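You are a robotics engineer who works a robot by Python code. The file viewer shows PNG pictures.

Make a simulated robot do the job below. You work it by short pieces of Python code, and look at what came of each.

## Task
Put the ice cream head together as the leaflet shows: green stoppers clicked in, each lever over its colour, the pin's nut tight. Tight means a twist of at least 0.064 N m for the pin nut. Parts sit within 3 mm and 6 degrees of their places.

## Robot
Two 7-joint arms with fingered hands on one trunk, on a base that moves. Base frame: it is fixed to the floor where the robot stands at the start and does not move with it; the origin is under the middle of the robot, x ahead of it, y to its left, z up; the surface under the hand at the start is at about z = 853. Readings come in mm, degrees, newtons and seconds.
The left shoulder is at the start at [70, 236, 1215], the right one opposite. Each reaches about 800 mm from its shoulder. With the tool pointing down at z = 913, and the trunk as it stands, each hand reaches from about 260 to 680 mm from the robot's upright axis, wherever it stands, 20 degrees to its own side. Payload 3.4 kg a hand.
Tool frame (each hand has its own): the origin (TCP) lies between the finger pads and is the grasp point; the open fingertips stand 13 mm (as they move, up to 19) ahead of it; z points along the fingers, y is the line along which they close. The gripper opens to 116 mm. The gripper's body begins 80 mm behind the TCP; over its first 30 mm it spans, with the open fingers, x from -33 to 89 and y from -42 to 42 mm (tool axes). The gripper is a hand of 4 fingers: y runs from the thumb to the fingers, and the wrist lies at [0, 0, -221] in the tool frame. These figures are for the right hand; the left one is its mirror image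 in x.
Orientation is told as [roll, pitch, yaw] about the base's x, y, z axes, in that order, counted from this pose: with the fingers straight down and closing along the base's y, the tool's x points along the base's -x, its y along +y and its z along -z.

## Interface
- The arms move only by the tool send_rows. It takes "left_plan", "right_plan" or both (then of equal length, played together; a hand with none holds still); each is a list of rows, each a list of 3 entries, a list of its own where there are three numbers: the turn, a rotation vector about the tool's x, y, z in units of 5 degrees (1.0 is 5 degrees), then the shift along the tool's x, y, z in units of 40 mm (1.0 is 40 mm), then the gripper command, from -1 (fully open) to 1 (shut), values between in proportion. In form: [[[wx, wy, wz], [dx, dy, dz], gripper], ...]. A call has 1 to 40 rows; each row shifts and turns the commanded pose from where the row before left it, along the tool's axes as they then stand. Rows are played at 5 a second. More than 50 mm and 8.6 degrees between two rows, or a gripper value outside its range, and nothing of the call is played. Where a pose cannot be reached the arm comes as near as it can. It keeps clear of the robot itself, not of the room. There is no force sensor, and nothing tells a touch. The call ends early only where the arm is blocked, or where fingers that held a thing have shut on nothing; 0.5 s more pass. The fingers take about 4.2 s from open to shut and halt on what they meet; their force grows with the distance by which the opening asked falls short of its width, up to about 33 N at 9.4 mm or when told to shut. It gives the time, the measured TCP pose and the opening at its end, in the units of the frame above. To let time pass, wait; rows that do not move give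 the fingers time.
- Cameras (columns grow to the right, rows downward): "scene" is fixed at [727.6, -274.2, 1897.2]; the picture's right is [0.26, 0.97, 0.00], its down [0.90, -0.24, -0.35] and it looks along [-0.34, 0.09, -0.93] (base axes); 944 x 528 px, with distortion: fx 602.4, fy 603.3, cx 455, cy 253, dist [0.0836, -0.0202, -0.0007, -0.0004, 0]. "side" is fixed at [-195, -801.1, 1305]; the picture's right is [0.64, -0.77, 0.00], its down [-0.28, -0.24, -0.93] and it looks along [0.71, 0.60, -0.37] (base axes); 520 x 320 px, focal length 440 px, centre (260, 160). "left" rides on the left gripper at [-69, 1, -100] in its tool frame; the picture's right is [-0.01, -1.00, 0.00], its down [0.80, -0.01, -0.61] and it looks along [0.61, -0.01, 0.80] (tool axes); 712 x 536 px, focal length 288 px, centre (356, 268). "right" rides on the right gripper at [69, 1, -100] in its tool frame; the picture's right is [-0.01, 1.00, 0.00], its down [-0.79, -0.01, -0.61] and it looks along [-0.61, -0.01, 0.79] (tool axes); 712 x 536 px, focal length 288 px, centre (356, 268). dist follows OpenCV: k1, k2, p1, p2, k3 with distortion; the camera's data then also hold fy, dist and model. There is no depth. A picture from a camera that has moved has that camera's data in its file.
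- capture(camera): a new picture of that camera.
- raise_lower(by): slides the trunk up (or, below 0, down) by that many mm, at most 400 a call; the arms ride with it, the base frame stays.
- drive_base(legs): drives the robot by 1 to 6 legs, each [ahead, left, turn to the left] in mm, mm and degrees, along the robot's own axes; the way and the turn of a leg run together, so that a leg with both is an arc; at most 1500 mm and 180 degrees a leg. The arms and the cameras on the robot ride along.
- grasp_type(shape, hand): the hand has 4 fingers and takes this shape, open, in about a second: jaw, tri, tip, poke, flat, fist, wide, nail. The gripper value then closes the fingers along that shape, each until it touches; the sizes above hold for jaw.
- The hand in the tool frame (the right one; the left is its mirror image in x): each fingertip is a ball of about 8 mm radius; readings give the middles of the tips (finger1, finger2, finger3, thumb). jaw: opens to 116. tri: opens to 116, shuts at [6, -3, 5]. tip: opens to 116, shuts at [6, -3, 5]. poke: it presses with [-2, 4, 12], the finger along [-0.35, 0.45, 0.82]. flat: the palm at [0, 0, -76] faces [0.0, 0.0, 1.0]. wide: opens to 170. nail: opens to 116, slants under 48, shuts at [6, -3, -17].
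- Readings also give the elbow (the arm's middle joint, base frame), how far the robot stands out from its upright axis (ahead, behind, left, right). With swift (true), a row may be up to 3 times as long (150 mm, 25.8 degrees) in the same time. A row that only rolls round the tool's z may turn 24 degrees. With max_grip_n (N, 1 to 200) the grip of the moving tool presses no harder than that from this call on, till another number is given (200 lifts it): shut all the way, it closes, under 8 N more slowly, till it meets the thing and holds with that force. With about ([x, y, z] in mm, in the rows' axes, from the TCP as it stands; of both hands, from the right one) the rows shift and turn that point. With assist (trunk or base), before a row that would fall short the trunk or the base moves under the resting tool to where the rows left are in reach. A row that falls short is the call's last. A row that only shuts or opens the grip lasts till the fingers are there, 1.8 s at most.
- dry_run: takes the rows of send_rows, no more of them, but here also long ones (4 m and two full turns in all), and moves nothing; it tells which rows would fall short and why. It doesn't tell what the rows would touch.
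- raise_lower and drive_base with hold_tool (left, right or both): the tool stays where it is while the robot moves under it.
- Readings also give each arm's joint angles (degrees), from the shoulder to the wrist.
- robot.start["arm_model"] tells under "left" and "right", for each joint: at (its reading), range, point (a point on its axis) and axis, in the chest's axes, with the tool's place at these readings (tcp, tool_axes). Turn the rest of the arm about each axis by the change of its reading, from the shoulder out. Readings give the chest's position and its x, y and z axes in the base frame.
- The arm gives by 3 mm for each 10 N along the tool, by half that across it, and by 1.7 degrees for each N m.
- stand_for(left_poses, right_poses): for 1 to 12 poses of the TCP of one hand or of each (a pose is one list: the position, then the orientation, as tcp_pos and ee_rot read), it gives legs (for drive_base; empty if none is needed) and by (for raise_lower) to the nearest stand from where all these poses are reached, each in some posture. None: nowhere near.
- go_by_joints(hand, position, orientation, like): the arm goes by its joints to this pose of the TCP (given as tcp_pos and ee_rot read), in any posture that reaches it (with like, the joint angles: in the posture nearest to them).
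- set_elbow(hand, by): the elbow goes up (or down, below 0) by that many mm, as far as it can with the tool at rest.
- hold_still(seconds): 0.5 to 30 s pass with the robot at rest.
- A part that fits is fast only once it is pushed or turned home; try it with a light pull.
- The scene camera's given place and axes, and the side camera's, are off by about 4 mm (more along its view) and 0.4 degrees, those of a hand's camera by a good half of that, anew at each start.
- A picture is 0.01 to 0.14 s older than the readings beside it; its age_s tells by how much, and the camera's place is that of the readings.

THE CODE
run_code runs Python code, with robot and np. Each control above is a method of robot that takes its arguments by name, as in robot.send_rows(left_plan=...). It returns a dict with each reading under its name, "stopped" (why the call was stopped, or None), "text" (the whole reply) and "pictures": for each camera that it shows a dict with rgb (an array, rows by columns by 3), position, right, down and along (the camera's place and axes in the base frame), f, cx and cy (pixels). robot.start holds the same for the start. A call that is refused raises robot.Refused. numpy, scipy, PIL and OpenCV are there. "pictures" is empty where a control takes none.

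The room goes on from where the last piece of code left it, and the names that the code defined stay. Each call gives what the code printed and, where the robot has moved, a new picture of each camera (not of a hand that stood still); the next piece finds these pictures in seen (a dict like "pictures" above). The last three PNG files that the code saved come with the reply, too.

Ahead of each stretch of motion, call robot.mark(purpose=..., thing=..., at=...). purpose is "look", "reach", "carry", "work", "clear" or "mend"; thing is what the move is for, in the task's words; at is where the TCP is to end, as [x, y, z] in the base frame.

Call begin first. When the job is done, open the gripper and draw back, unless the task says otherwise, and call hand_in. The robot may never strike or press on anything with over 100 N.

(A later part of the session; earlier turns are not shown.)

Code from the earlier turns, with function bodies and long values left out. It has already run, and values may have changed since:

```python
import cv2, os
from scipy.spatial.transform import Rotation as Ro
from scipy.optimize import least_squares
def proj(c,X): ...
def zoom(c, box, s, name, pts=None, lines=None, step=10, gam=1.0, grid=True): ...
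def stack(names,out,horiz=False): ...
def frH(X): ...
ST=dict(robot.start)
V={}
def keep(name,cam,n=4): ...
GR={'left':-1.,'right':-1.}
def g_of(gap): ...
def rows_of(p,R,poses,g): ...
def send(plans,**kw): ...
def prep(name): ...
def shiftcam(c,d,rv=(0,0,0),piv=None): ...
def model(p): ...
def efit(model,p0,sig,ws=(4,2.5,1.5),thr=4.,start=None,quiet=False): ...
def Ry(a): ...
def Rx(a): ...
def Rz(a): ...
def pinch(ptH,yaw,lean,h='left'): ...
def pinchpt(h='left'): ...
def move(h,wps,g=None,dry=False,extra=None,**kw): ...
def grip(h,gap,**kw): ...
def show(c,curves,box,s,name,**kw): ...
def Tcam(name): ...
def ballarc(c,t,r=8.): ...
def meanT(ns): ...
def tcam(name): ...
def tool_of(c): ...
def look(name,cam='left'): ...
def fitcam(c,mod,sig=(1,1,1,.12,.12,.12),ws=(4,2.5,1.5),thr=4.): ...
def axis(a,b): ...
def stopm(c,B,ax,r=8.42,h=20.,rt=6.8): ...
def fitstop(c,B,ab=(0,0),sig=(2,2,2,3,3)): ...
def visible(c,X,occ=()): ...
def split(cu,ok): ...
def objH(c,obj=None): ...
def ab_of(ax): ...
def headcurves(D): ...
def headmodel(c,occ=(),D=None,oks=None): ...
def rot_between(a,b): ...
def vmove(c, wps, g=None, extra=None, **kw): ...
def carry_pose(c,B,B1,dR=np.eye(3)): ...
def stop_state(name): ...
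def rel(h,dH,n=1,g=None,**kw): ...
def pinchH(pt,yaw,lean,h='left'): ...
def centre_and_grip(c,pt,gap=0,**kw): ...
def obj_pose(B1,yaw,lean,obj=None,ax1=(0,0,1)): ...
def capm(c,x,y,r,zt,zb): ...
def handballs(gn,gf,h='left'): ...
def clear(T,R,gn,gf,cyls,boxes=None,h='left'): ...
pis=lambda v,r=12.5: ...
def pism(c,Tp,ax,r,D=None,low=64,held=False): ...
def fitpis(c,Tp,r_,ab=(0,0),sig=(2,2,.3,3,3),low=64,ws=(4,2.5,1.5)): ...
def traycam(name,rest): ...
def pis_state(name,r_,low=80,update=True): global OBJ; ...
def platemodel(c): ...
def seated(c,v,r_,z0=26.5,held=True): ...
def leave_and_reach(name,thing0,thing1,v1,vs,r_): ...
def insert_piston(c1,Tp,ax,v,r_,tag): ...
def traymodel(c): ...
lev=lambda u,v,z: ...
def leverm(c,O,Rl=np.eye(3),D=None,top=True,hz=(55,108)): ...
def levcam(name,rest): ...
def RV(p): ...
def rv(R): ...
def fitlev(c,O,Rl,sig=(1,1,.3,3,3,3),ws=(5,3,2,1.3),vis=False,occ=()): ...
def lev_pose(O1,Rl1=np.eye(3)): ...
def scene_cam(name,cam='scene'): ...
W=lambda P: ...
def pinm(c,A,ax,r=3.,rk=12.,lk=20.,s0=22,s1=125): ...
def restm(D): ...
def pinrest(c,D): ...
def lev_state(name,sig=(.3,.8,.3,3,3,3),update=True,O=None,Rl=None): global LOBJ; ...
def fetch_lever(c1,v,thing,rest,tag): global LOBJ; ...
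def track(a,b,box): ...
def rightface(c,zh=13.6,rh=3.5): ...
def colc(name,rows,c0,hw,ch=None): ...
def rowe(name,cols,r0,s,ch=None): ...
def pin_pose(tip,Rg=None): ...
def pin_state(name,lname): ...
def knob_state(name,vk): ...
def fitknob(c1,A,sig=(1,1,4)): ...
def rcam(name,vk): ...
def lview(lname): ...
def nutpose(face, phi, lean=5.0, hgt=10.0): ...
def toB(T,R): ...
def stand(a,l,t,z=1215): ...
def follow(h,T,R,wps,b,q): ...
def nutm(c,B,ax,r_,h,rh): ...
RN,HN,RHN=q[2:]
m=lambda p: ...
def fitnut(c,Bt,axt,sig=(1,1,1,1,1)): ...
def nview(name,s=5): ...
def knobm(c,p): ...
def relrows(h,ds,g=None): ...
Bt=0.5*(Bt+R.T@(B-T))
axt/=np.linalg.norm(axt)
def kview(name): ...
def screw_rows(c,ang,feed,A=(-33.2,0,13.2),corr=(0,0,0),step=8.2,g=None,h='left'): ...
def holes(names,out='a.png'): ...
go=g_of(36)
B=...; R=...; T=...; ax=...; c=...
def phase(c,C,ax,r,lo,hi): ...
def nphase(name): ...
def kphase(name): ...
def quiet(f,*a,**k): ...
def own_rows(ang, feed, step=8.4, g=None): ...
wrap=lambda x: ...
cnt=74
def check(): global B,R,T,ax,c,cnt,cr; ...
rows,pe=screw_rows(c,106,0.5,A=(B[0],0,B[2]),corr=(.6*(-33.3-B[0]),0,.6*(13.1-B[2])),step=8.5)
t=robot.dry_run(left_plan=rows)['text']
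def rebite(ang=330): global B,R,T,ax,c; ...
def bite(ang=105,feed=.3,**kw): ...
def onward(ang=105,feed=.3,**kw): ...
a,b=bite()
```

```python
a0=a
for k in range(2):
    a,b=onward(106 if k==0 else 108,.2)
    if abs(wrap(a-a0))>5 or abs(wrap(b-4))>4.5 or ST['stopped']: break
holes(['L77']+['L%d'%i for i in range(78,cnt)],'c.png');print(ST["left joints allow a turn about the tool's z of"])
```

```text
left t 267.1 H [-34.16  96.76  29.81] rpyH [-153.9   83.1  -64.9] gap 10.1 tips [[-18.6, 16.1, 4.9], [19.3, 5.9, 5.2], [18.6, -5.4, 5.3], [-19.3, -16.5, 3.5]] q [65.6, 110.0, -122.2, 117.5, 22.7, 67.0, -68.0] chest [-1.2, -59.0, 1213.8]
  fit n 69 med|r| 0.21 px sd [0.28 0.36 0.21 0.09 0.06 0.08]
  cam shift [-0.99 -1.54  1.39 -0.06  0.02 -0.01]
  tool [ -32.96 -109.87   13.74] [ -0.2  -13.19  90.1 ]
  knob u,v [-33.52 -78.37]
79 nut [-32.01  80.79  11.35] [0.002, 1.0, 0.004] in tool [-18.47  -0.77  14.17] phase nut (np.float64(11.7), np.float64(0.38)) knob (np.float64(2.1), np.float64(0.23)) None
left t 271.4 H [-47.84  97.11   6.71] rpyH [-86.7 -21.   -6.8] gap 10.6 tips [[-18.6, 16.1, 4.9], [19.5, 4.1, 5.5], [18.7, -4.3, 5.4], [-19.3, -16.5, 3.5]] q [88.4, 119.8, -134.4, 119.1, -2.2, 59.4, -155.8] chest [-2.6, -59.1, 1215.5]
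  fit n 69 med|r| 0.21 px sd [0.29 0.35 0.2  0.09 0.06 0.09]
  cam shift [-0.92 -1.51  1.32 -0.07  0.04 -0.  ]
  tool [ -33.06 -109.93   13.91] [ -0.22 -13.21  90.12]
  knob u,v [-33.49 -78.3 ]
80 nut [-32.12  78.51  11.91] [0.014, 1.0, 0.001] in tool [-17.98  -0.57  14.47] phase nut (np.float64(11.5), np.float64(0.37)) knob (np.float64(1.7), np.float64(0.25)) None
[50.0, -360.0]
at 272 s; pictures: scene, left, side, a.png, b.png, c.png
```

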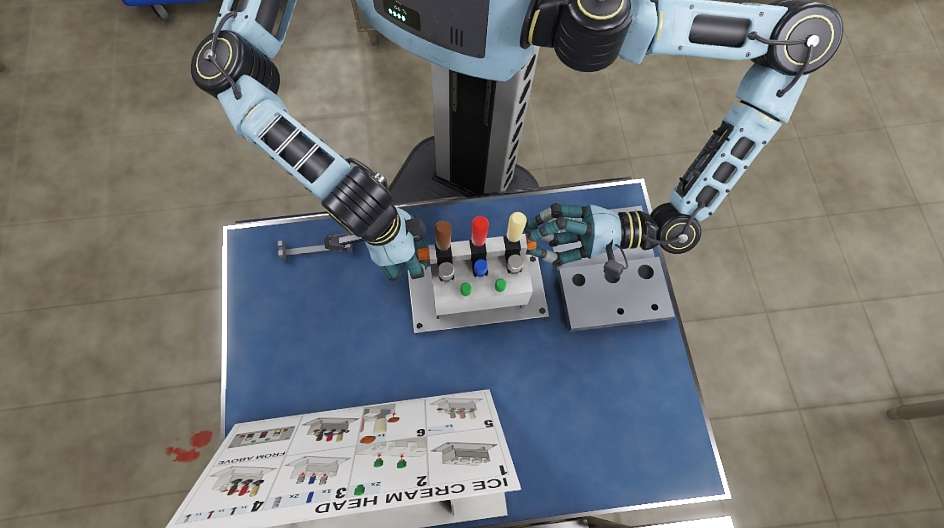

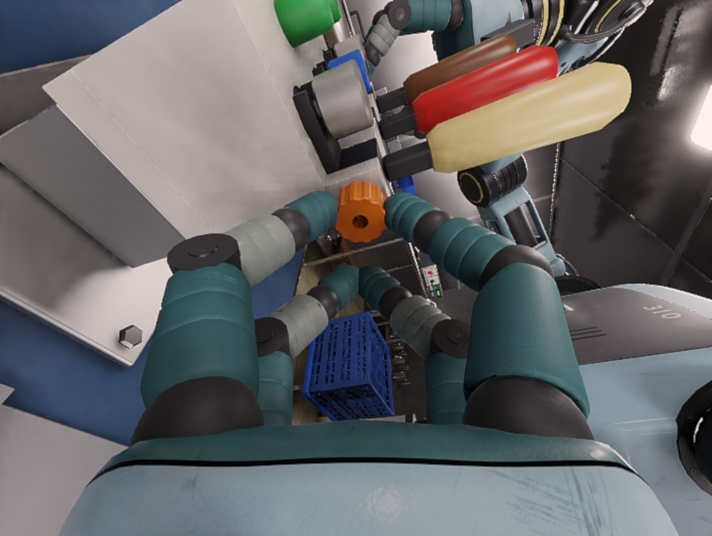

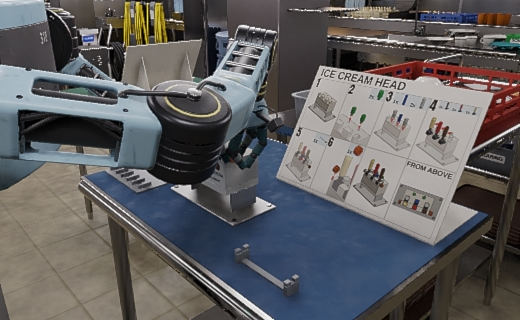

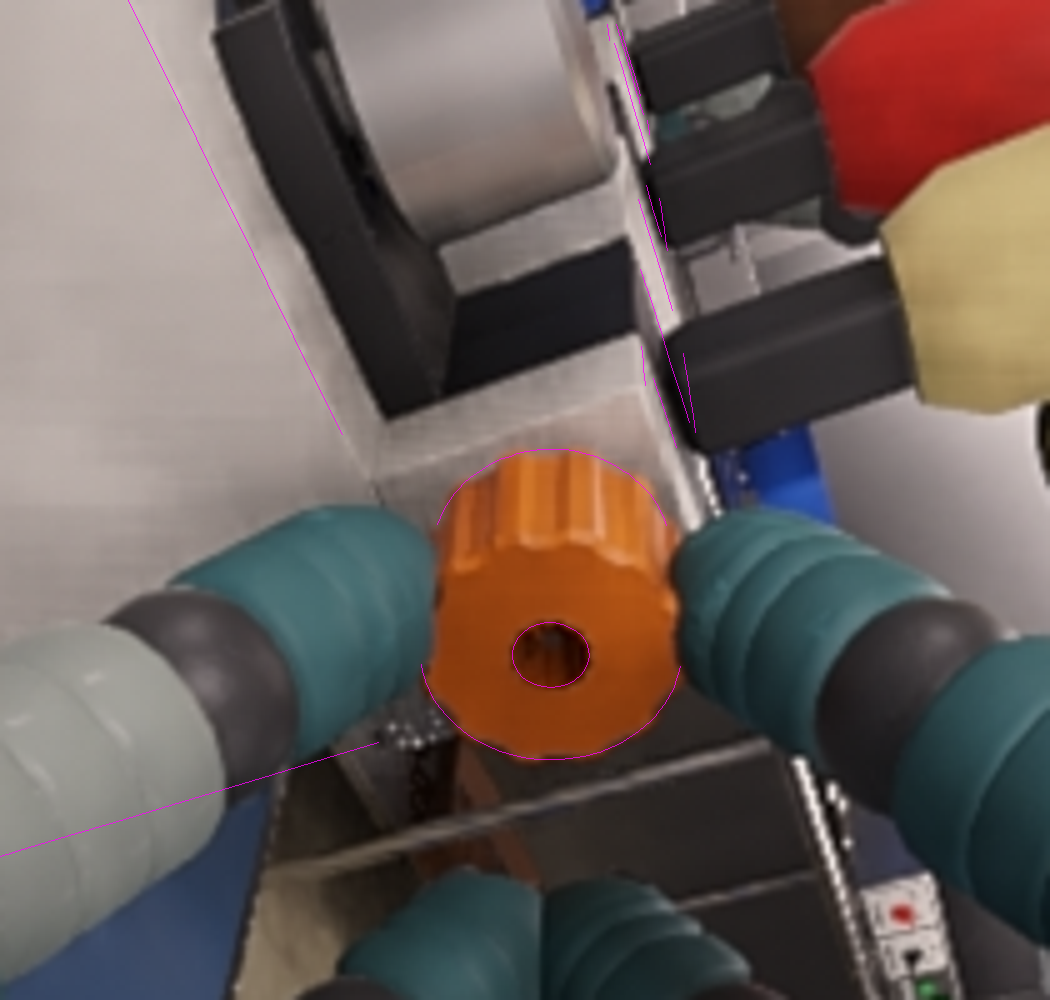

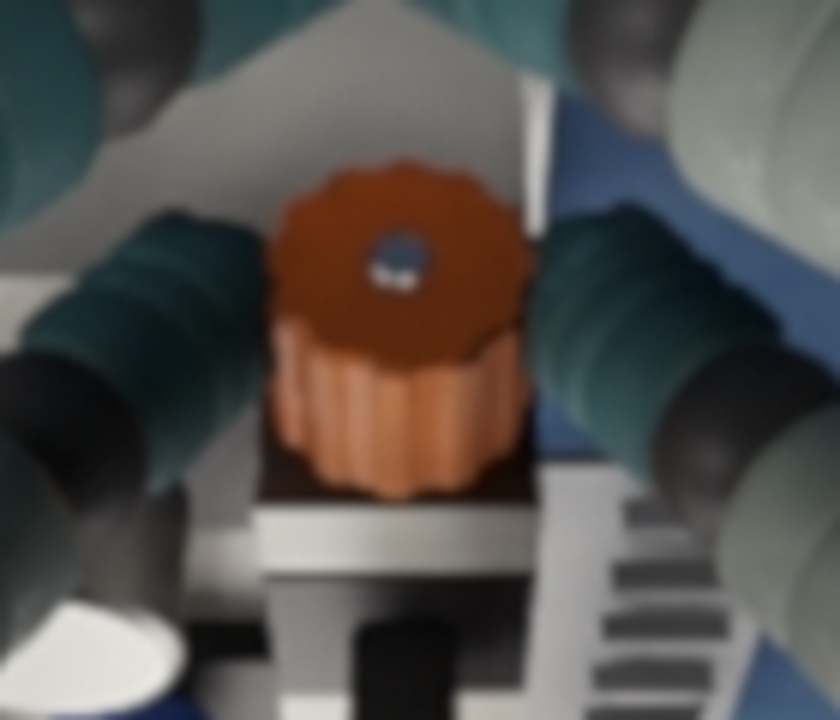

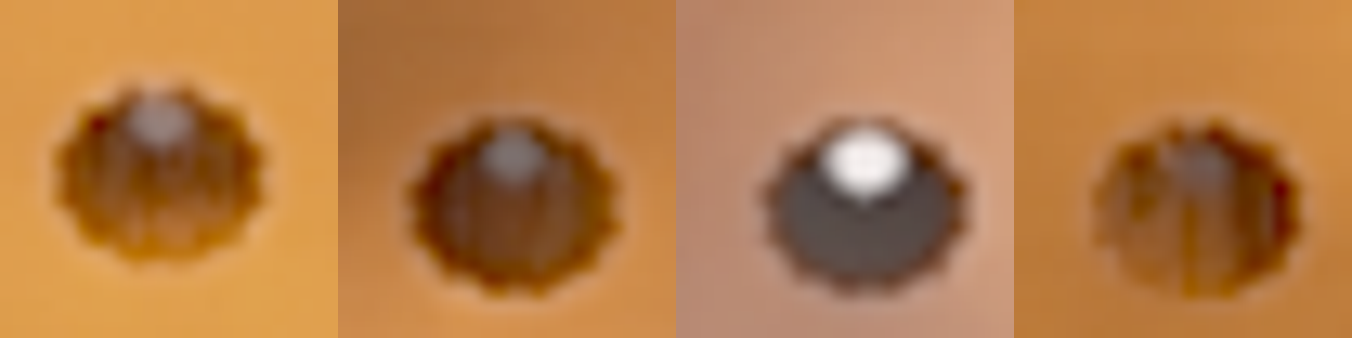

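```python
ab=rebite(322); print(ST["left joints allow a turn about the tool's z of"])
print('nut in tool',R.T@(B-T))
if np.linalg.norm(R.T@(B-T)-[-19.2,.4,14.1])<3:
    a,b=bite(105,.2)
holes(['L73','L77','L81','L82'],'c.png')
```

```text
left t 283.5 H [-41.46  96.27  -0.49] rpyH [-78.2 -58.  -12.7] gap 36.4 tips [[-18.6, 25.3, 5.0], [18.1, 26.2, 5.3], [19.3, -26.3, 4.3], [-18.9, -26.7, 3.4]] q [23.9, 109.8, -87.8, 120.8, 30.1, 61.3, 138.4] chest [-1.5, -59.6, 1214.3]
  fit n 68 med|r| 0.16 px sd [0.29 0.36 0.18 0.09 0.06 0.08]
  cam shift [-0.96 -1.41  1.36 -0.07  0.04 -0.02]
  tool [ -33.02 -109.75   14.02] [ -0.18 -13.19  90.08]
  knob u,v [-33.23 -78.27]
81 nut [-31.97  81.26  14.11] [0.011, 1.0, -0.01] in tool [-19.31   0.33  12.43] phase nut (np.float64(0.3), np.float64(0.33)) knob (np.float64(6.3), np.float64(0.18)) None
[360.0, -40.0]
nut in tool [-19.31   0.33  12.43]
left t 289.8 H [-16.47  97.27   9.41] rpyH [  88.9  -16.1 -172.9] gap 10.5 tips [[-18.2, 13.8, 4.1], [19.0, 1.9, 4.5], [18.5, -8.2, 4.1], [-19.1, -16.2, 3.9]] q [46.4, 109.7, -108.3, 120.7, 34.4, 60.0, 31.6] chest [-2.9, -59.6, 1215.3]
  fit n 71 med|r| 0.19 px sd [0.28 0.35 0.18 0.09 0.06 0.08]
  cam shift [-0.42 -0.46  0.51 -0.03  0.01 -0.01]
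  tool [ -33.67 -110.01   14.14] [ -0.25 -13.17  90.12]
  knob u,v [-34.19 -78.31]
82 nut [-34.52  82.23  14.23] [-0.029, 0.999, -0.018] in tool [-18.85   0.    12.93] phase nut (np.float64(-3.7), np.float64(0.2)) knob (np.float64(2.4), np.float64(0.14)) None
at 291 s; pictures: scene, left, side, a.png, b.png, c.png
```

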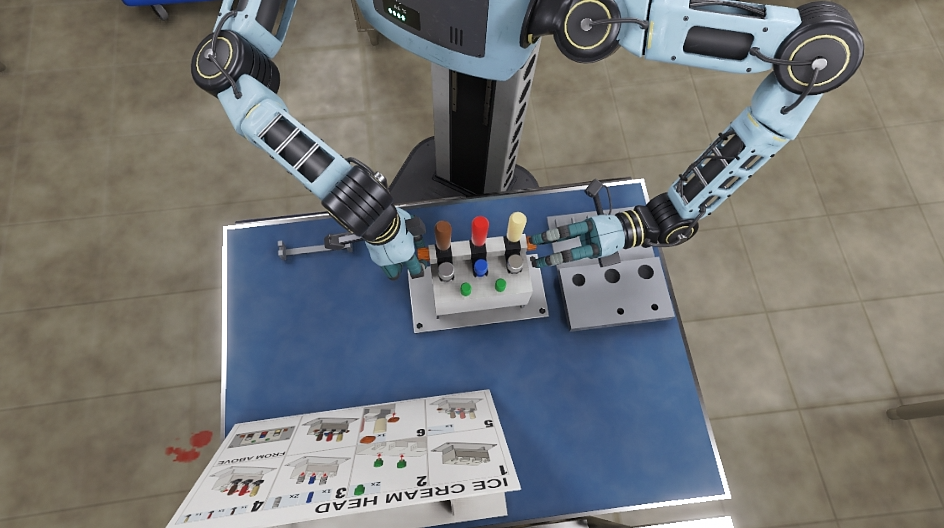

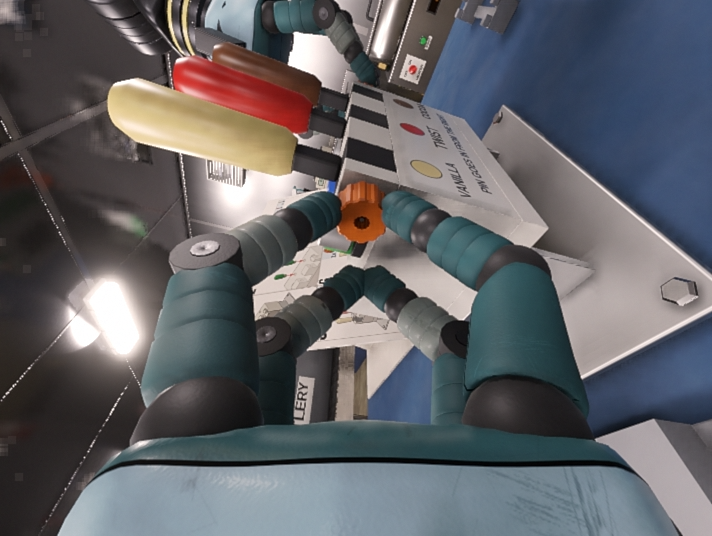

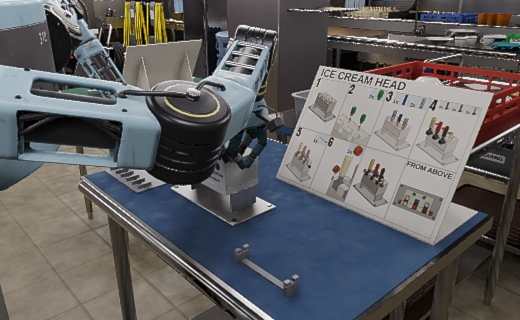

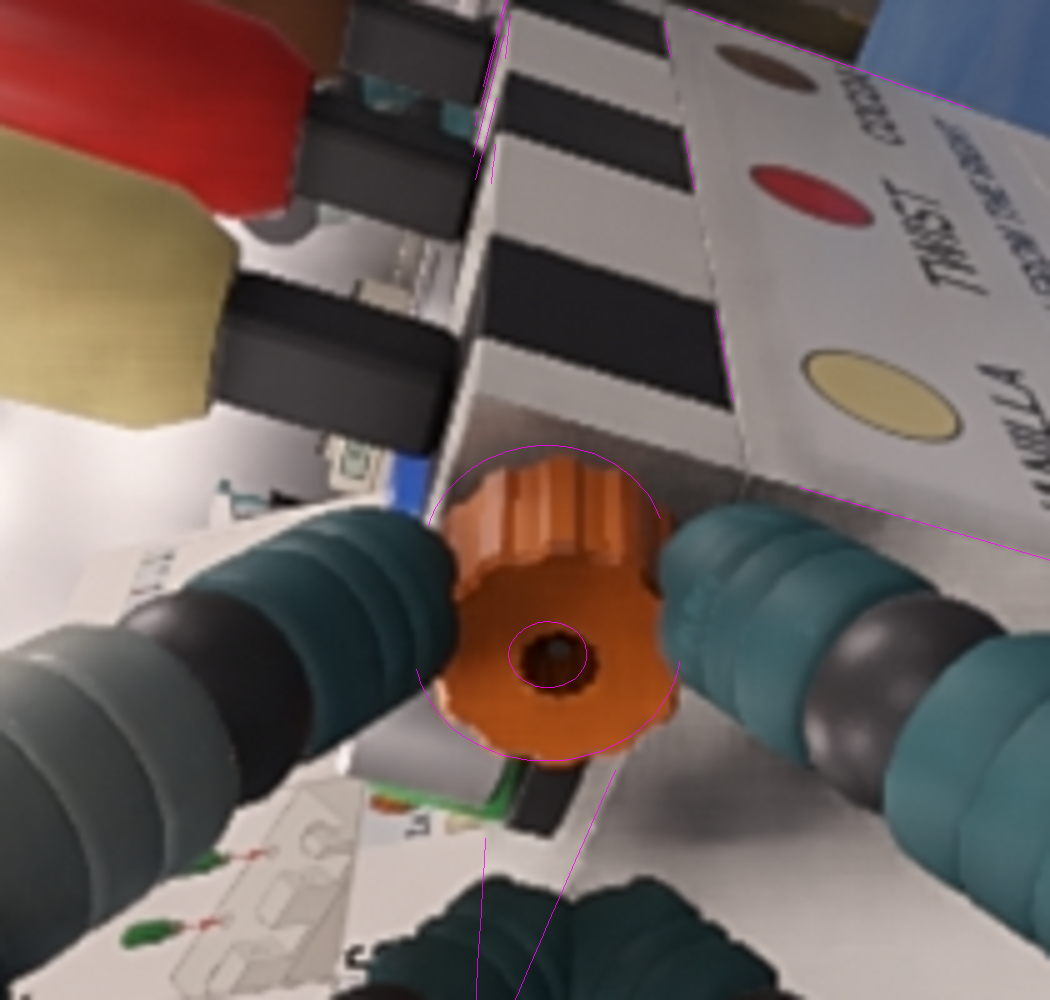

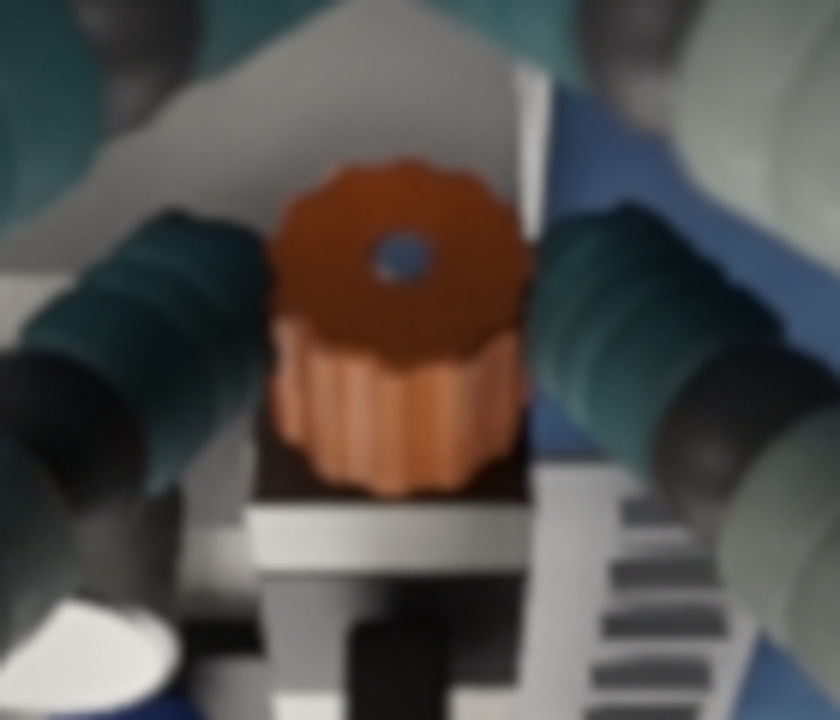

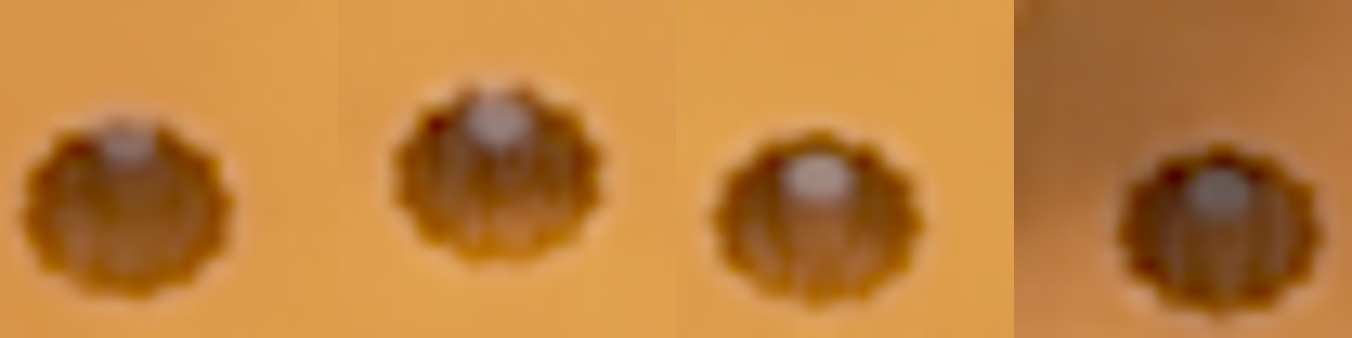

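```python
def hole_px(c):
    im=c['rgb'].astype(float); sub=im[165:255,320:400]; o=(sub[...,0]-sub[...,2])/(sub.sum(2)+30)
    from scipy import ndimage as ndi
    r_=sub[...,0]; k=np.zeros((27,27)); yy,xx=np.mgrid[-13:14,-13:14]; d=np.hypot(xx/7.7,yy/6.6)
    inn=(d<.95)&(yy>-1); ring=(d>1.1)&(d<1.6); k[inn]=-1/inn.sum(); k[ring]=1/ring.sum()
    sc=ndi.correlate(r_,k)*(ndi.correlate((o>.25)*1.,ring/ring.sum())>.9); y,x=np.unravel_index(np.argmax(sc),sc.shape); return np.array([x+320.5,y+165.5])
def fitnut(c,Bt,axt,sig=(1.5,1.5,1.5,.7,.7)):
    T,R=tool_of(c); cc=dict(c); cc['mask']=None
    B=T+R@Bt; ax=np.array([0,1.,0]); hp=hole_px(c)
    s=least_squares(lambda x:proj(c,(B+[x[0],HN,x[1]])[None])[0]-hp,[0,0]); B=B+[s.x[0],0,s.x[1]]
    m=lambda p:[(cc,cu) for cu in nutm(cc,B+p[:3],Ro.from_rotvec(R@np.radians([p[3],p[4],0])).apply(ax),RN,HN,RHN)]
    p=efit(m,[0]*5,sig,ws=(3,2,1.5))
    B1=B+p[:3]; a1=Ro.from_rotvec(R@np.radians([p[3],p[4],0])).apply(ax)
    return B1,a1
def refit(name):
    c0=prep(name); B=np.array([-33,79,13.2]); occ=[(B,B+[0,HN+1,0],12.5)]
    c=quiet(fitcam,c0,lambda c:headmodel(c,occ),sig=(1.5,1.5,1.5,.2,.2,.2),ws=(5,3,2,1.5),thr=2.5)
    B,ax=quiet(fitnut,c,Bt,axt); T,R=tool_of(c); return c,B,ax,T,R
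for nm in ['L%d'%i for i in (67,68,69,71,72,73,74,75,76,77,78,79,80,81,82)]:
    c,B,ax,T,R=refit(nm); print(nm,B,R.T@(B-T),nphase(nm))
show(c,headmodel(c)+nutm(c,B,ax,RN,HN,RHN),(250,90,460,290),5,'a.png')
```

```text
L67 [-33.78  83.11  12.52] [-19.43   0.04  14.41] (np.float64(-0.5), np.float64(0.28))
L68 [-33.47  81.38  12.65] [-18.8    0.13  14.61] (np.float64(-2.1), np.float64(0.32))
L69 [-32.44  80.35  13.62] [-19.16   0.24  14.79] (np.float64(-3.2), np.float64(0.32))
L71 [-32.35  79.88  12.34] [-19.54  -0.02  14.31] (np.float64(-3.7), np.float64(0.38))
L72 [-31.83  81.58  13.43] [-19.41   0.05  14.6 ] (np.float64(-4.5), np.float64(0.36))
L73 [-32.53  81.29  12.68] [-18.47   1.12  13.51] (np.float64(-8.6), np.float64(0.26))
L74 [-32.83  80.35  13.86] [-18.75   0.65  14.11] (np.float64(-13.4), np.float64(0.24))
L75 [-32.83  79.15  14.31] [-18.15   0.21  14.29] (np.float64(12.2), np.float64(0.16))
L76 [-32.12  80.79  14.5 ] [-18.81   0.03  12.75] (np.float64(14.6), np.float64(0.14))
L77 [-33.43  80.47  12.56] [-18.93   0.07  14.76] (np.float64(14.8), np.float64(0.25))
L78 [-32.5   79.44  11.92] [-17.81  -0.3   15.15] (np.float64(10.6), np.float64(0.36))
L79 [-31.86  80.45  11.55] [-18.31  -0.93  14.52] (np.float64(11.7), np.float64(0.39))
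L80 [-32.22  78.16  11.96] [-17.86  -0.63  14.68] (np.float64(11.3), np.float64(0.36))
L81 [-32.53  79.38  12.47] [-17.82   0.67  14.49] (np.float64(0.1), np.float64(0.33))
L82 [-32.41  79.17  12.14] [-16.65  -1.46  16.23] (np.float64(-0.3), np.float64(0.21))
at 291 s; pictures: a.png
```

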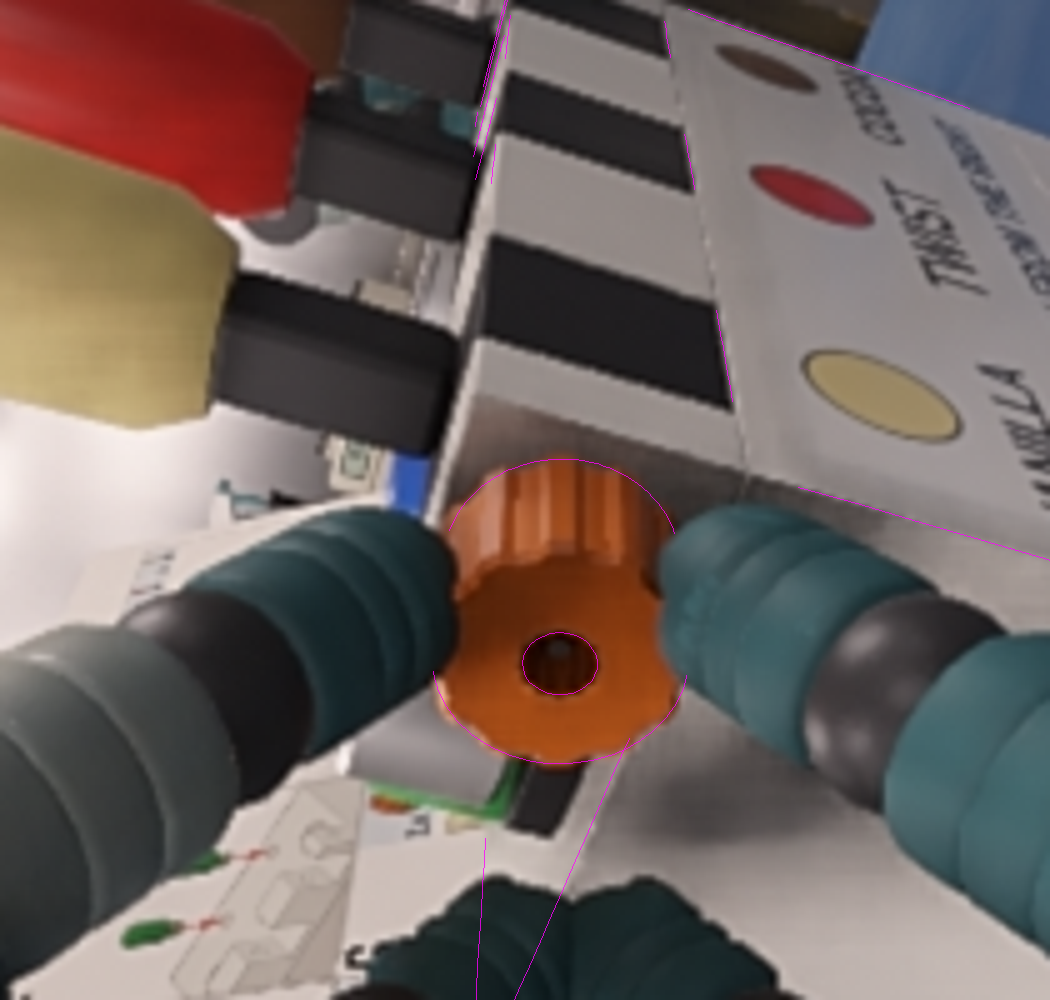

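```python
print(R.T@[0,1,0])
def nview(name,s=5):
    keep(name,'left'); c,B,ax,T,R=refit(name)
    show(c,headmodel(c,[(B,B+ax*HN,12.5)])+nutm(c,B,ax,RN,HN,RHN),(250,90,460,290),s,'a.png'); return c,B,ax
AX0=np.array([np.sin(np.radians(5)),0,-np.cos(np.radians(5))]); B0=np.array([-19.3,0.5,14.0])
def bite(ang=105,feed=.3,reopen=False,**kw):
    Bn=np.array([.5*(B[0]-32.7),B[1],.5*(B[2]+12.7)])
    R1=rot_between(R@AX0,np.array([0,1.,0]))@R; T1=Bn-R1@B0
    g1=g_of(30) if reopen else GR['left']
    rows=([[[0,0,0],[0,0,0],g1]] if reopen else [])+rows_of(T,R,[(T1,R1)],g1)+[[[0,0,0],[0,0,0],1.]]
    n=int(np.ceil(ang/8.5)); ps=[]
    for i in range(1,n+1):
        Q=Ro.from_rotvec(np.radians(ang*i/n)*np.array([0,-1.,0])).as_matrix(); ps.append((Bn+Q@(T1-Bn)+[0,-feed*i/n,0],Q@R1))
    rows+=rows_of(T1,R1,ps,1.)
    robot.mark(purpose='work',thing="the pin's nut (screw it tight)",at=frH(ps[-1][0]).round(0).tolist())
    send({'left':rows},**kw); return check()
a,b=bite(105,.2,reopen=True)
holes(['L77','L81','L82','L83'],'c.png'); print(ST["left joints allow a turn about the tool's z of"])
```

```text
[ 0.12  0.02 -0.99]
left t 296.1 H [-29.42  94.59  34.71] rpyH [ 167.    84.7 -103.4] gap 11.0 tips [[-19.0, 16.2, 4.1], [19.9, 4.8, 4.4], [19.0, -6.1, 3.7], [-17.8, -13.2, 3.1]] q [64.6, 111.0, -120.0, 118.7, 23.1, 65.2, -62.8] chest [-3.6, -58.0, 1215.2]
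  fit n 74 med|r| 0.22 px sd [0.3  0.35 0.2  0.09 0.06 0.08]
  cam shift [-0.92  0.64  0.98  0.    0.   -0.03]
  tool [ -33.54 -109.71   14.45] [ -0.28 -13.2   90.08]
  knob u,v [-34.2  -77.91]
83 nut [-31.86  78.17  11.87] [0.005, 1.0, -0.004] in tool [-22.95   1.33  14.45] phase nut (np.float64(-11.1), np.float64(0.47)) knob (np.float64(12.6), np.float64(0.16)) None
[150.0, -250.0]
at 297 s; pictures: scene, left, side, a.png, b.png, c.png
```

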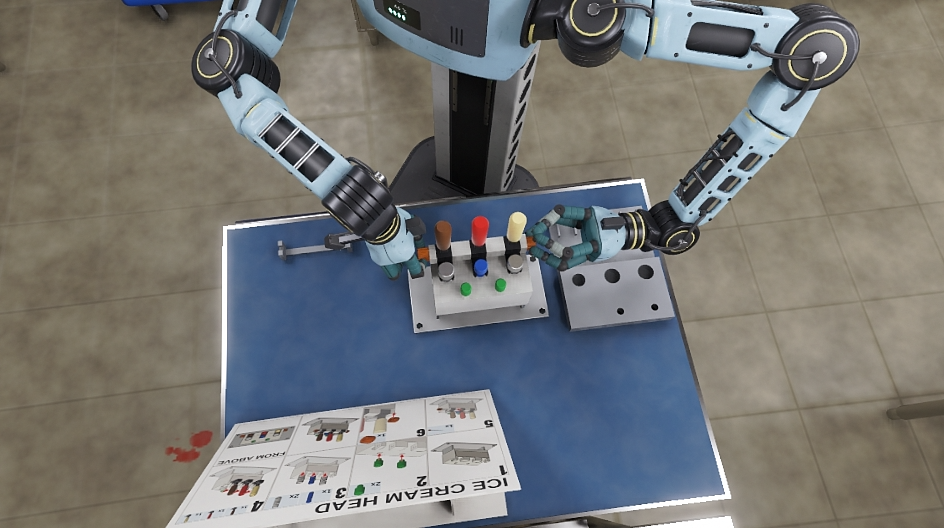

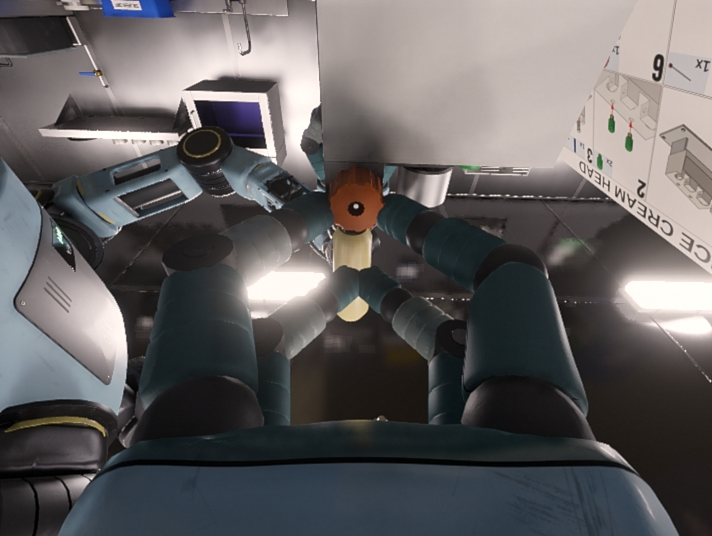

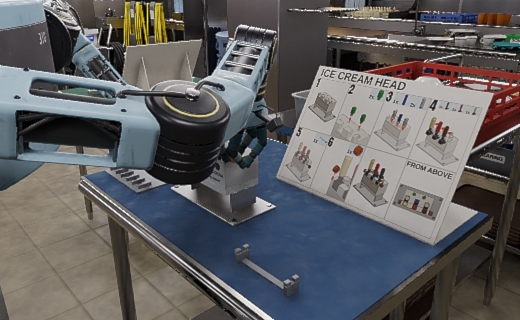

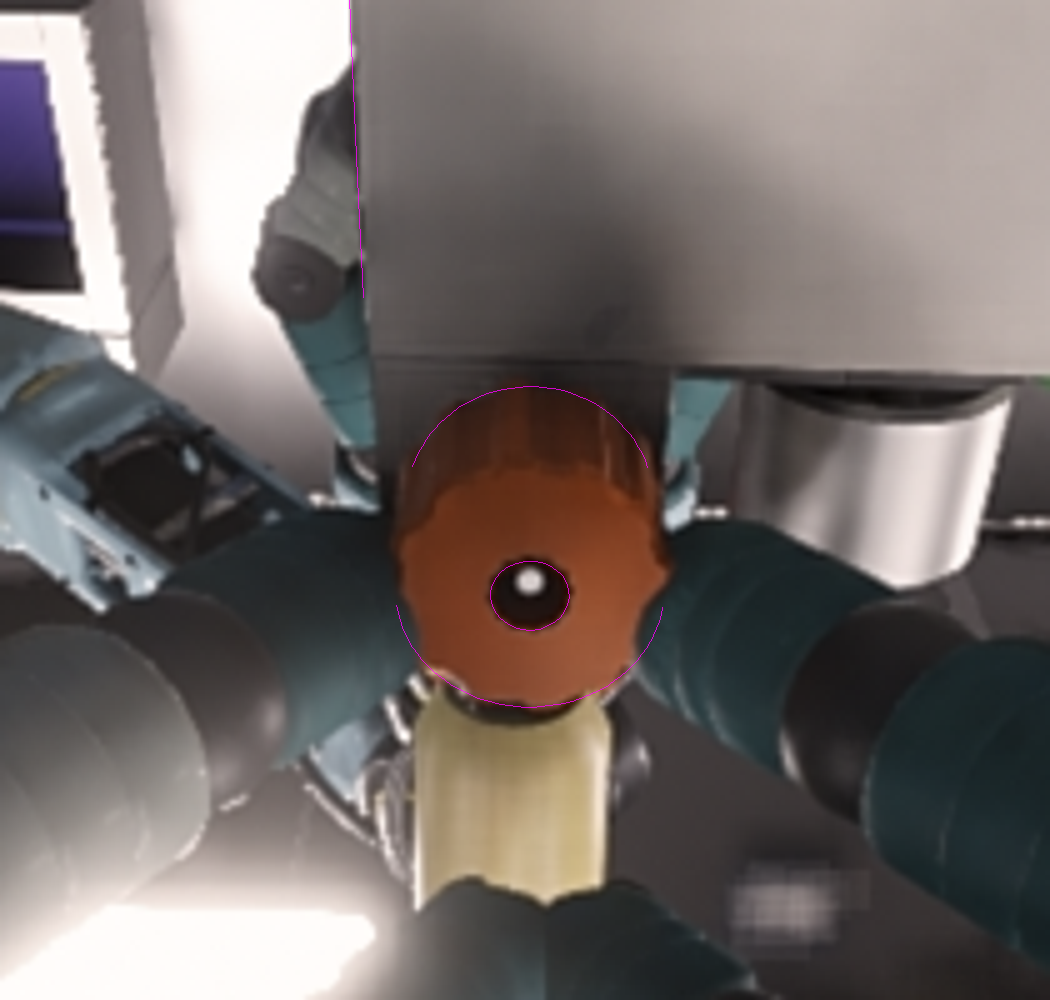

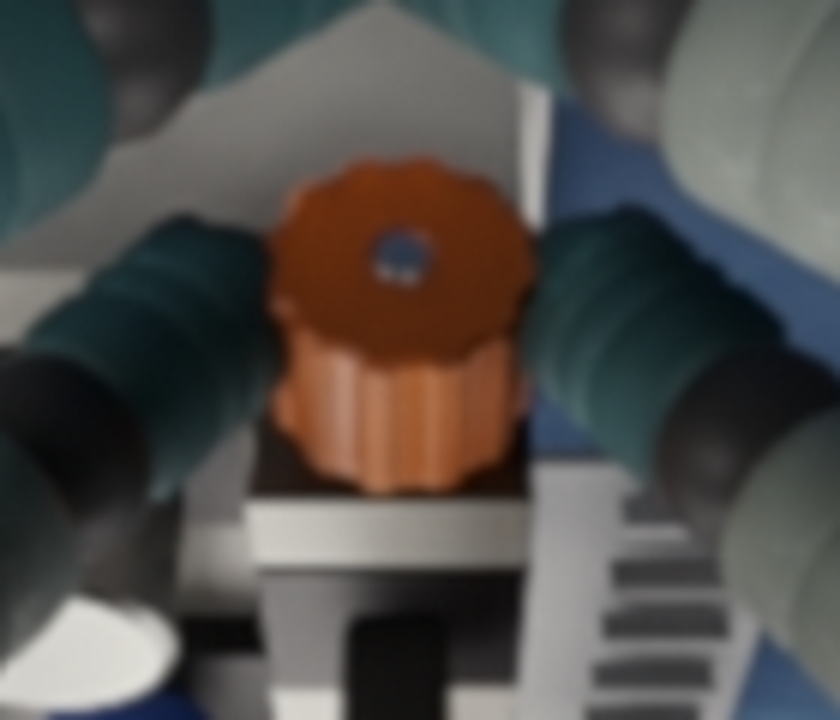

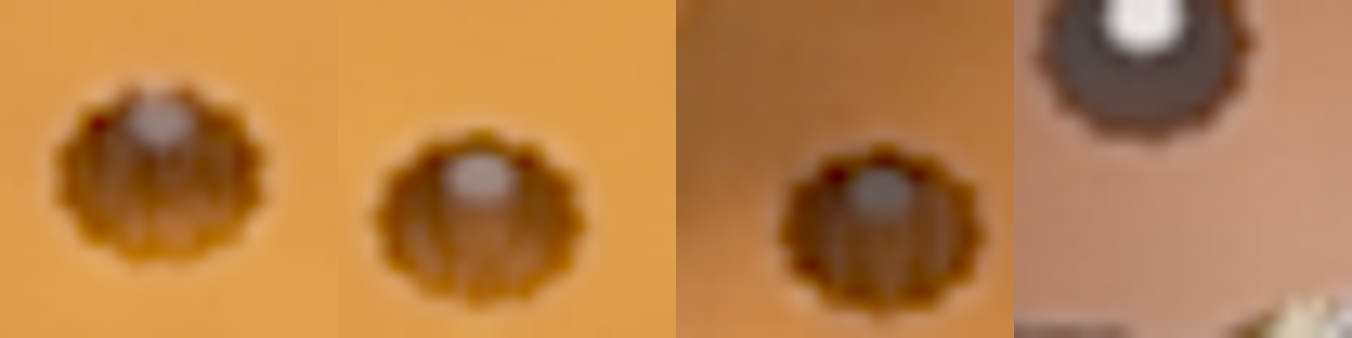

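```python
def camrot(a,b,far=None):
    A=cv2.cvtColor(V[a]['rgb'],cv2.COLOR_RGB2GRAY); Bm=cv2.cvtColor(V[b]['rgb'],cv2.COLOR_RGB2GRAY)
    ca=prep(a); m=np.zeros(A.shape,np.uint8); m[5:250,5:707]=255; m[250:440,590:707]=255; m[175:,120:590]=0
    pts=cv2.goodFeaturesToTrack(A,300,.01,6,mask=m)
    p2,st,er=cv2.calcOpticalFlowPyrLK(A,Bm,pts,None,winSize=(15,15),maxLevel=1,criteria=(3,50,.001))
    p1=pts[:,0]+.5; p2=p2[:,0]+.5
    d=((p1[:,0]-ca['cx'])/ca['f'])[:,None]*ca['right']+((p1[:,1]-ca['cy'])/ca['f'])[:,None]*ca['down']+ca['along']
    o=ca['position']; X=o+d*((-123-o[2])/d[:,2])[:,None]
    table=(p1[:,0]>200)&(p1[:,0]<420)&(p1[:,1]<150); floor=(X[:,0]<-220)
    X[floor]=(o+d*((-800-o[2])/np.minimum(d[:,2],-.3))[:,None])[floor]
    leaf=(p1[:,0]<140); X[leaf]=(o+d*((260-o[0])/d[:,0])[:,None])[leaf]
    k=(table|floor|leaf)&(st[:,0]>0); X=X[k]; dp=(p2-p1)[k]; q0=proj(ca,X)
    s=least_squares(lambda p:(proj(shiftcam(ca,p[:3],p[3:]),X)-q0-dp).ravel(),np.zeros(6),loss='soft_l1',f_scale=.1)
    sd=np.sqrt(np.diag(np.linalg.inv(s.jac.T@s.jac)))*np.median(abs(s.fun))*1.5
    return s.x,sd,k.sum()
for nm in ['R73','R74','R75','R76','R77','R78','R79','R80','R82','R83']:
    x,sd,n=camrot('R81',nm); print(nm,x.round(3).tolist(),sd[4].round(3),n)
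keep('R83b','right'); print(camrot('R81','R83b')[0].round(3).tolist(),kphase('R83b'))
```

```text
R73 [-0.041, -0.005, -0.61, 0.014, -0.028, -0.002] 0.012 109
R74 [-0.005, -0.382, -0.302, 0.015, -0.016, -0.013] 0.011 109
R75 [-0.068, -0.371, -0.45, 0.029, -0.043, -0.015] 0.012 109
R76 [0.009, -0.102, -0.423, -0.006, -0.007, -0.014] 0.019 108
R77 [0.099, 0.133, -0.524, -0.021, -0.001, -0.014] 0.005 109
R78 [0.065, 0.078, -0.573, -0.025, -0.033, -0.017] 0.009 109
R79 [0.044, 0.06, -0.492, -0.016, -0.01, -0.02] 0.012 109
R80 [-0.256, -0.194, -0.627, 0.041, -0.071, -0.006] 0.016 109
R82 [-0.871, -0.357, -0.378, 0.059, -0.082, -0.024] 0.015 109
R83 [-1.141, -0.099, -0.231, 0.058, -0.222, -0.041] 0.017 109
[-1.424, -0.144, 0.07, 0.064, -0.221, -0.023] (np.float64(11.5), np.float64(0.15))
at 299 s; pictures: none, as the robot has not moved
```

```python
Bn=np.array([-32.5,78.2,12.6]); R1=rot_between(R@AX0,np.array([0,1.,0]))@R; T1=Bn-R1@np.array([-19.3,.5,14.3]); print(T1-T)
g1=g_of(32)
robot.mark(purpose='work',thing="the pin's nut (firm bite for the last twist)",at=frH(T1).round(0).tolist())
send({'left':[[[0,0,0],[0,0,0],g1]]+rows_of(T,R,[(T1,R1)],g1),'right':[[[0,0,0],[0,0,0],1.]]},max_grip_n=200)
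a,b=check()
```

```text
[-1.6  -0.53 -2.8 ]
left t 300.5 H [-28.54  96.22  27.91] rpyH [ 167.5   84.9 -102. ] gap 31.6 tips [[-18.9, 24.4, 5.1], [18.8, 23.8, 3.7], [18.9, -25.0, 5.5], [-18.5, -24.0, 4.9]] q [64.6, 110.8, -121.1, 118.7, 23.8, 64.7, -64.5] chest [-0.6, -58.6, 1215.2]
right t 300.5 H [ -30.93 -108.09   14.31] rpyH [ -0.1 -13.2  90.1] gap 12.0 tips [[19.3, 3.8, -0.2], [-18.8, 15.0, 4.2], [-18.5, -14.8, 4.1], [19.0, -5.0, 0.6]] q [74.6, -2.7, -72.8, 75.0, -99.7, 94.0, 39.6] chest [-0.6, -58.6, 1215.2]
  fit n 66 med|r| 0.22 px sd [0.29 0.35 0.2  0.09 0.06 0.09]
  cam shift [-1.38 -0.03  0.85  0.    0.02  0.  ]
  tool [ -33.03 -109.69   14.44] [ -0.17 -13.21  90.12]
  knob u,v [-32.97 -78.41]
84 nut [-32.28  79.63  11.47] [-0.005, 1.0, -0.003] in tool [-17.66   2.83  13.58] phase nut (np.float64(-12.7), np.float64(0.14)) knob (np.float64(-9.0), np.float64(0.21)) None
at 301 s; pictures: scene, left, side, a.png, b.png
```

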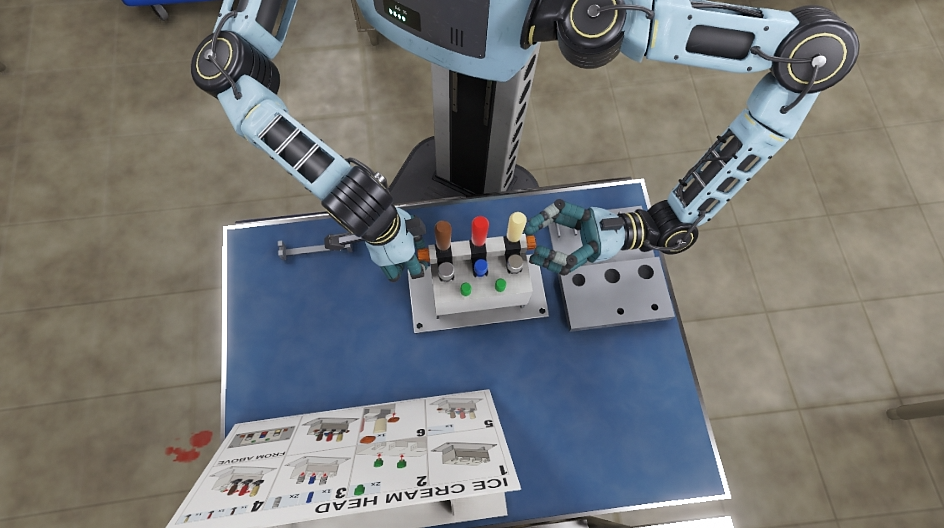

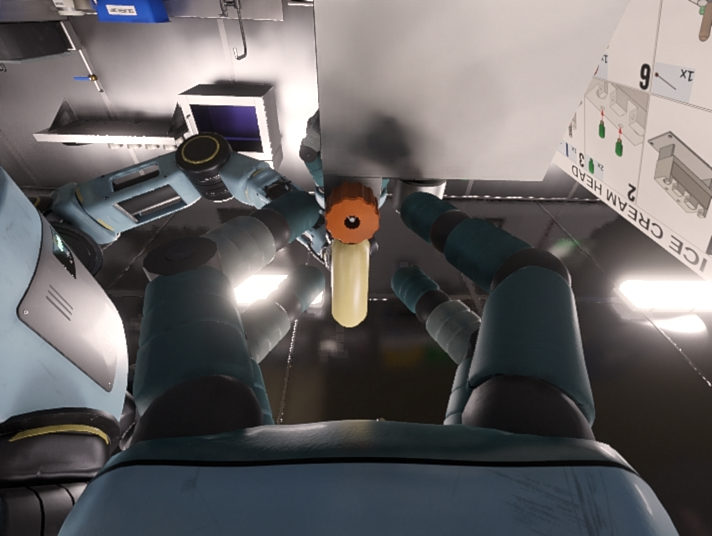

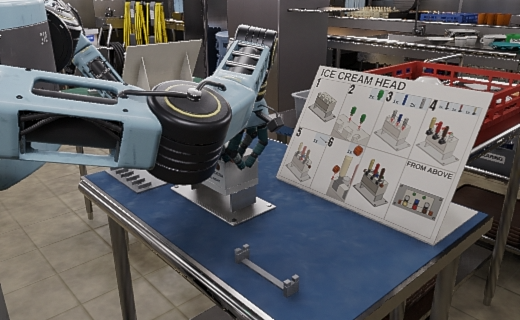

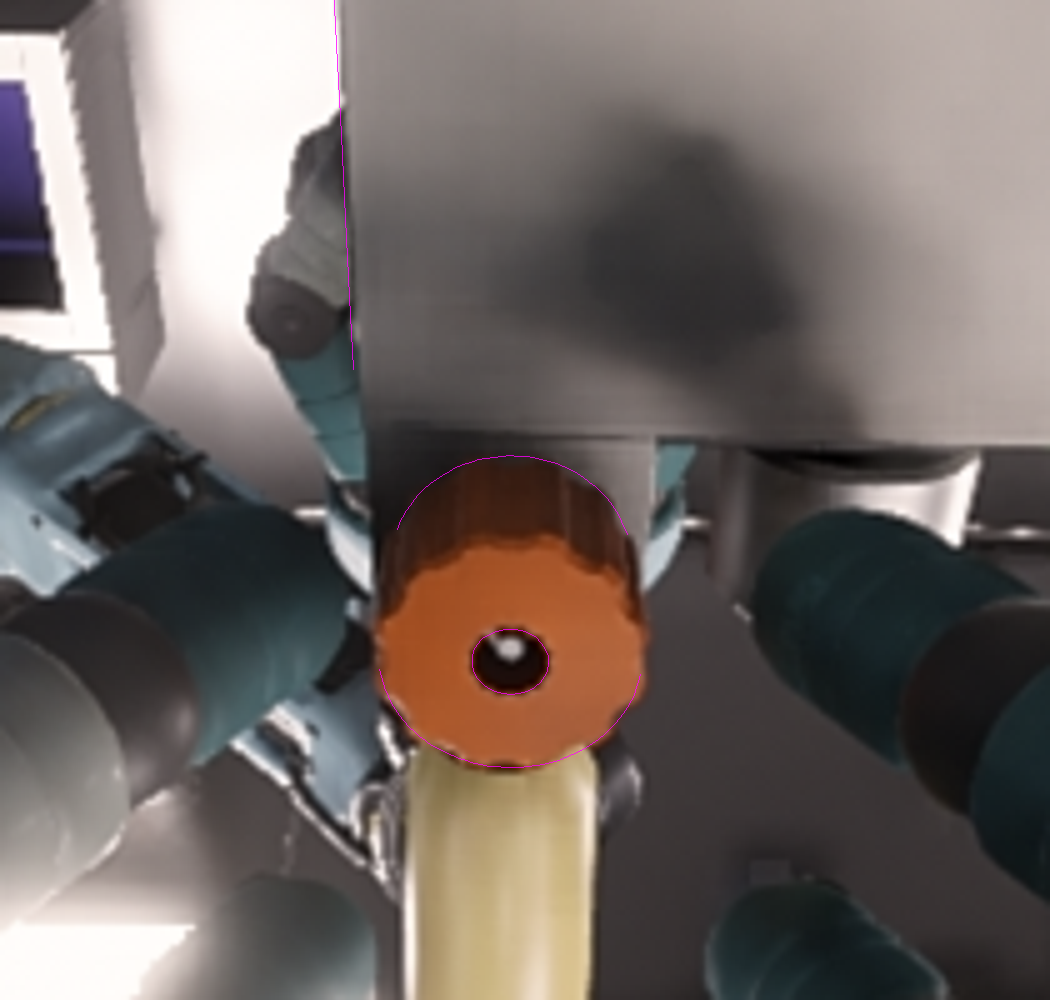

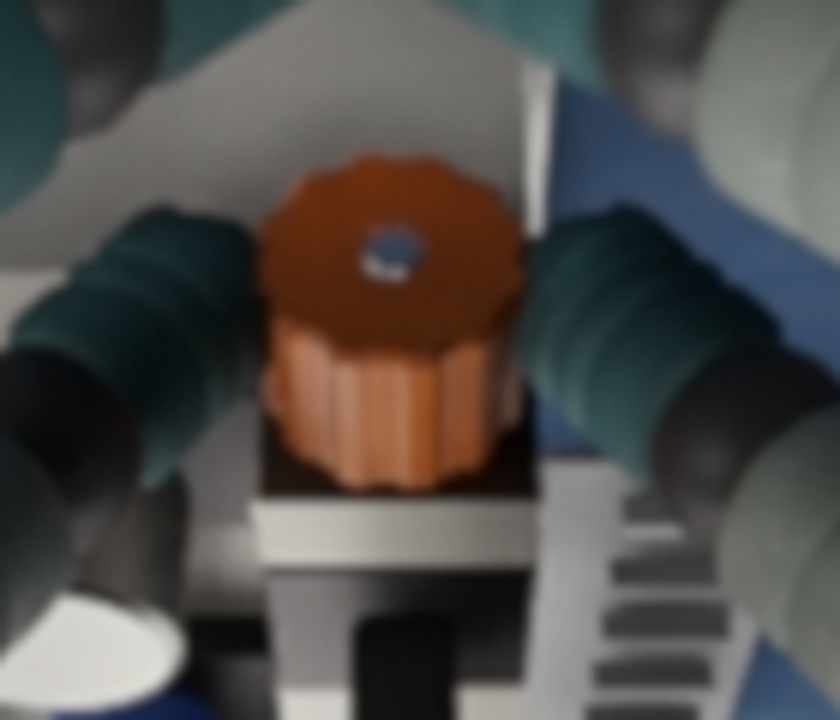

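```python
import time
fs=[]
for i in range(6):
    r=robot.capture(camera='right'); p=r['pictures']['right']; print(r.get('clock'),r.get('right_fingertips'))
    zoom(p,(280,180,430,330),2,'t%d.png'%i,grid=False); fs.append('t%d.png'%i); time.sleep(.5)
stack(fs,'a.png',True)
keep('R84b','right'); print(kphase('R84b'))
keep('L84b','left'); print(nphase('L84b')); c,B,ax,T,R=refit('L84b'); print(B,R.T@(B-T),R.T@[0,1,0])
zoom(V['L83'],(315,155,395,255),7,'t1.png',gam=.5,grid=False);zoom(V['L84b'],(315,155,395,255),7,'t2.png',gam=.5,grid=False); stack(['t1.png','t2.png'],'b.png',True)
```

```text
None None
None None
None None
None None
None None
None None
(np.float64(-8.1), np.float64(0.29))
(np.float64(11.0), np.float64(0.13))
[-32.12  80.14  11.11] [-17.8    2.46  13.22] [ 0.08 -0.01 -1.  ]
at 307 s; pictures: a.png, b.png
```

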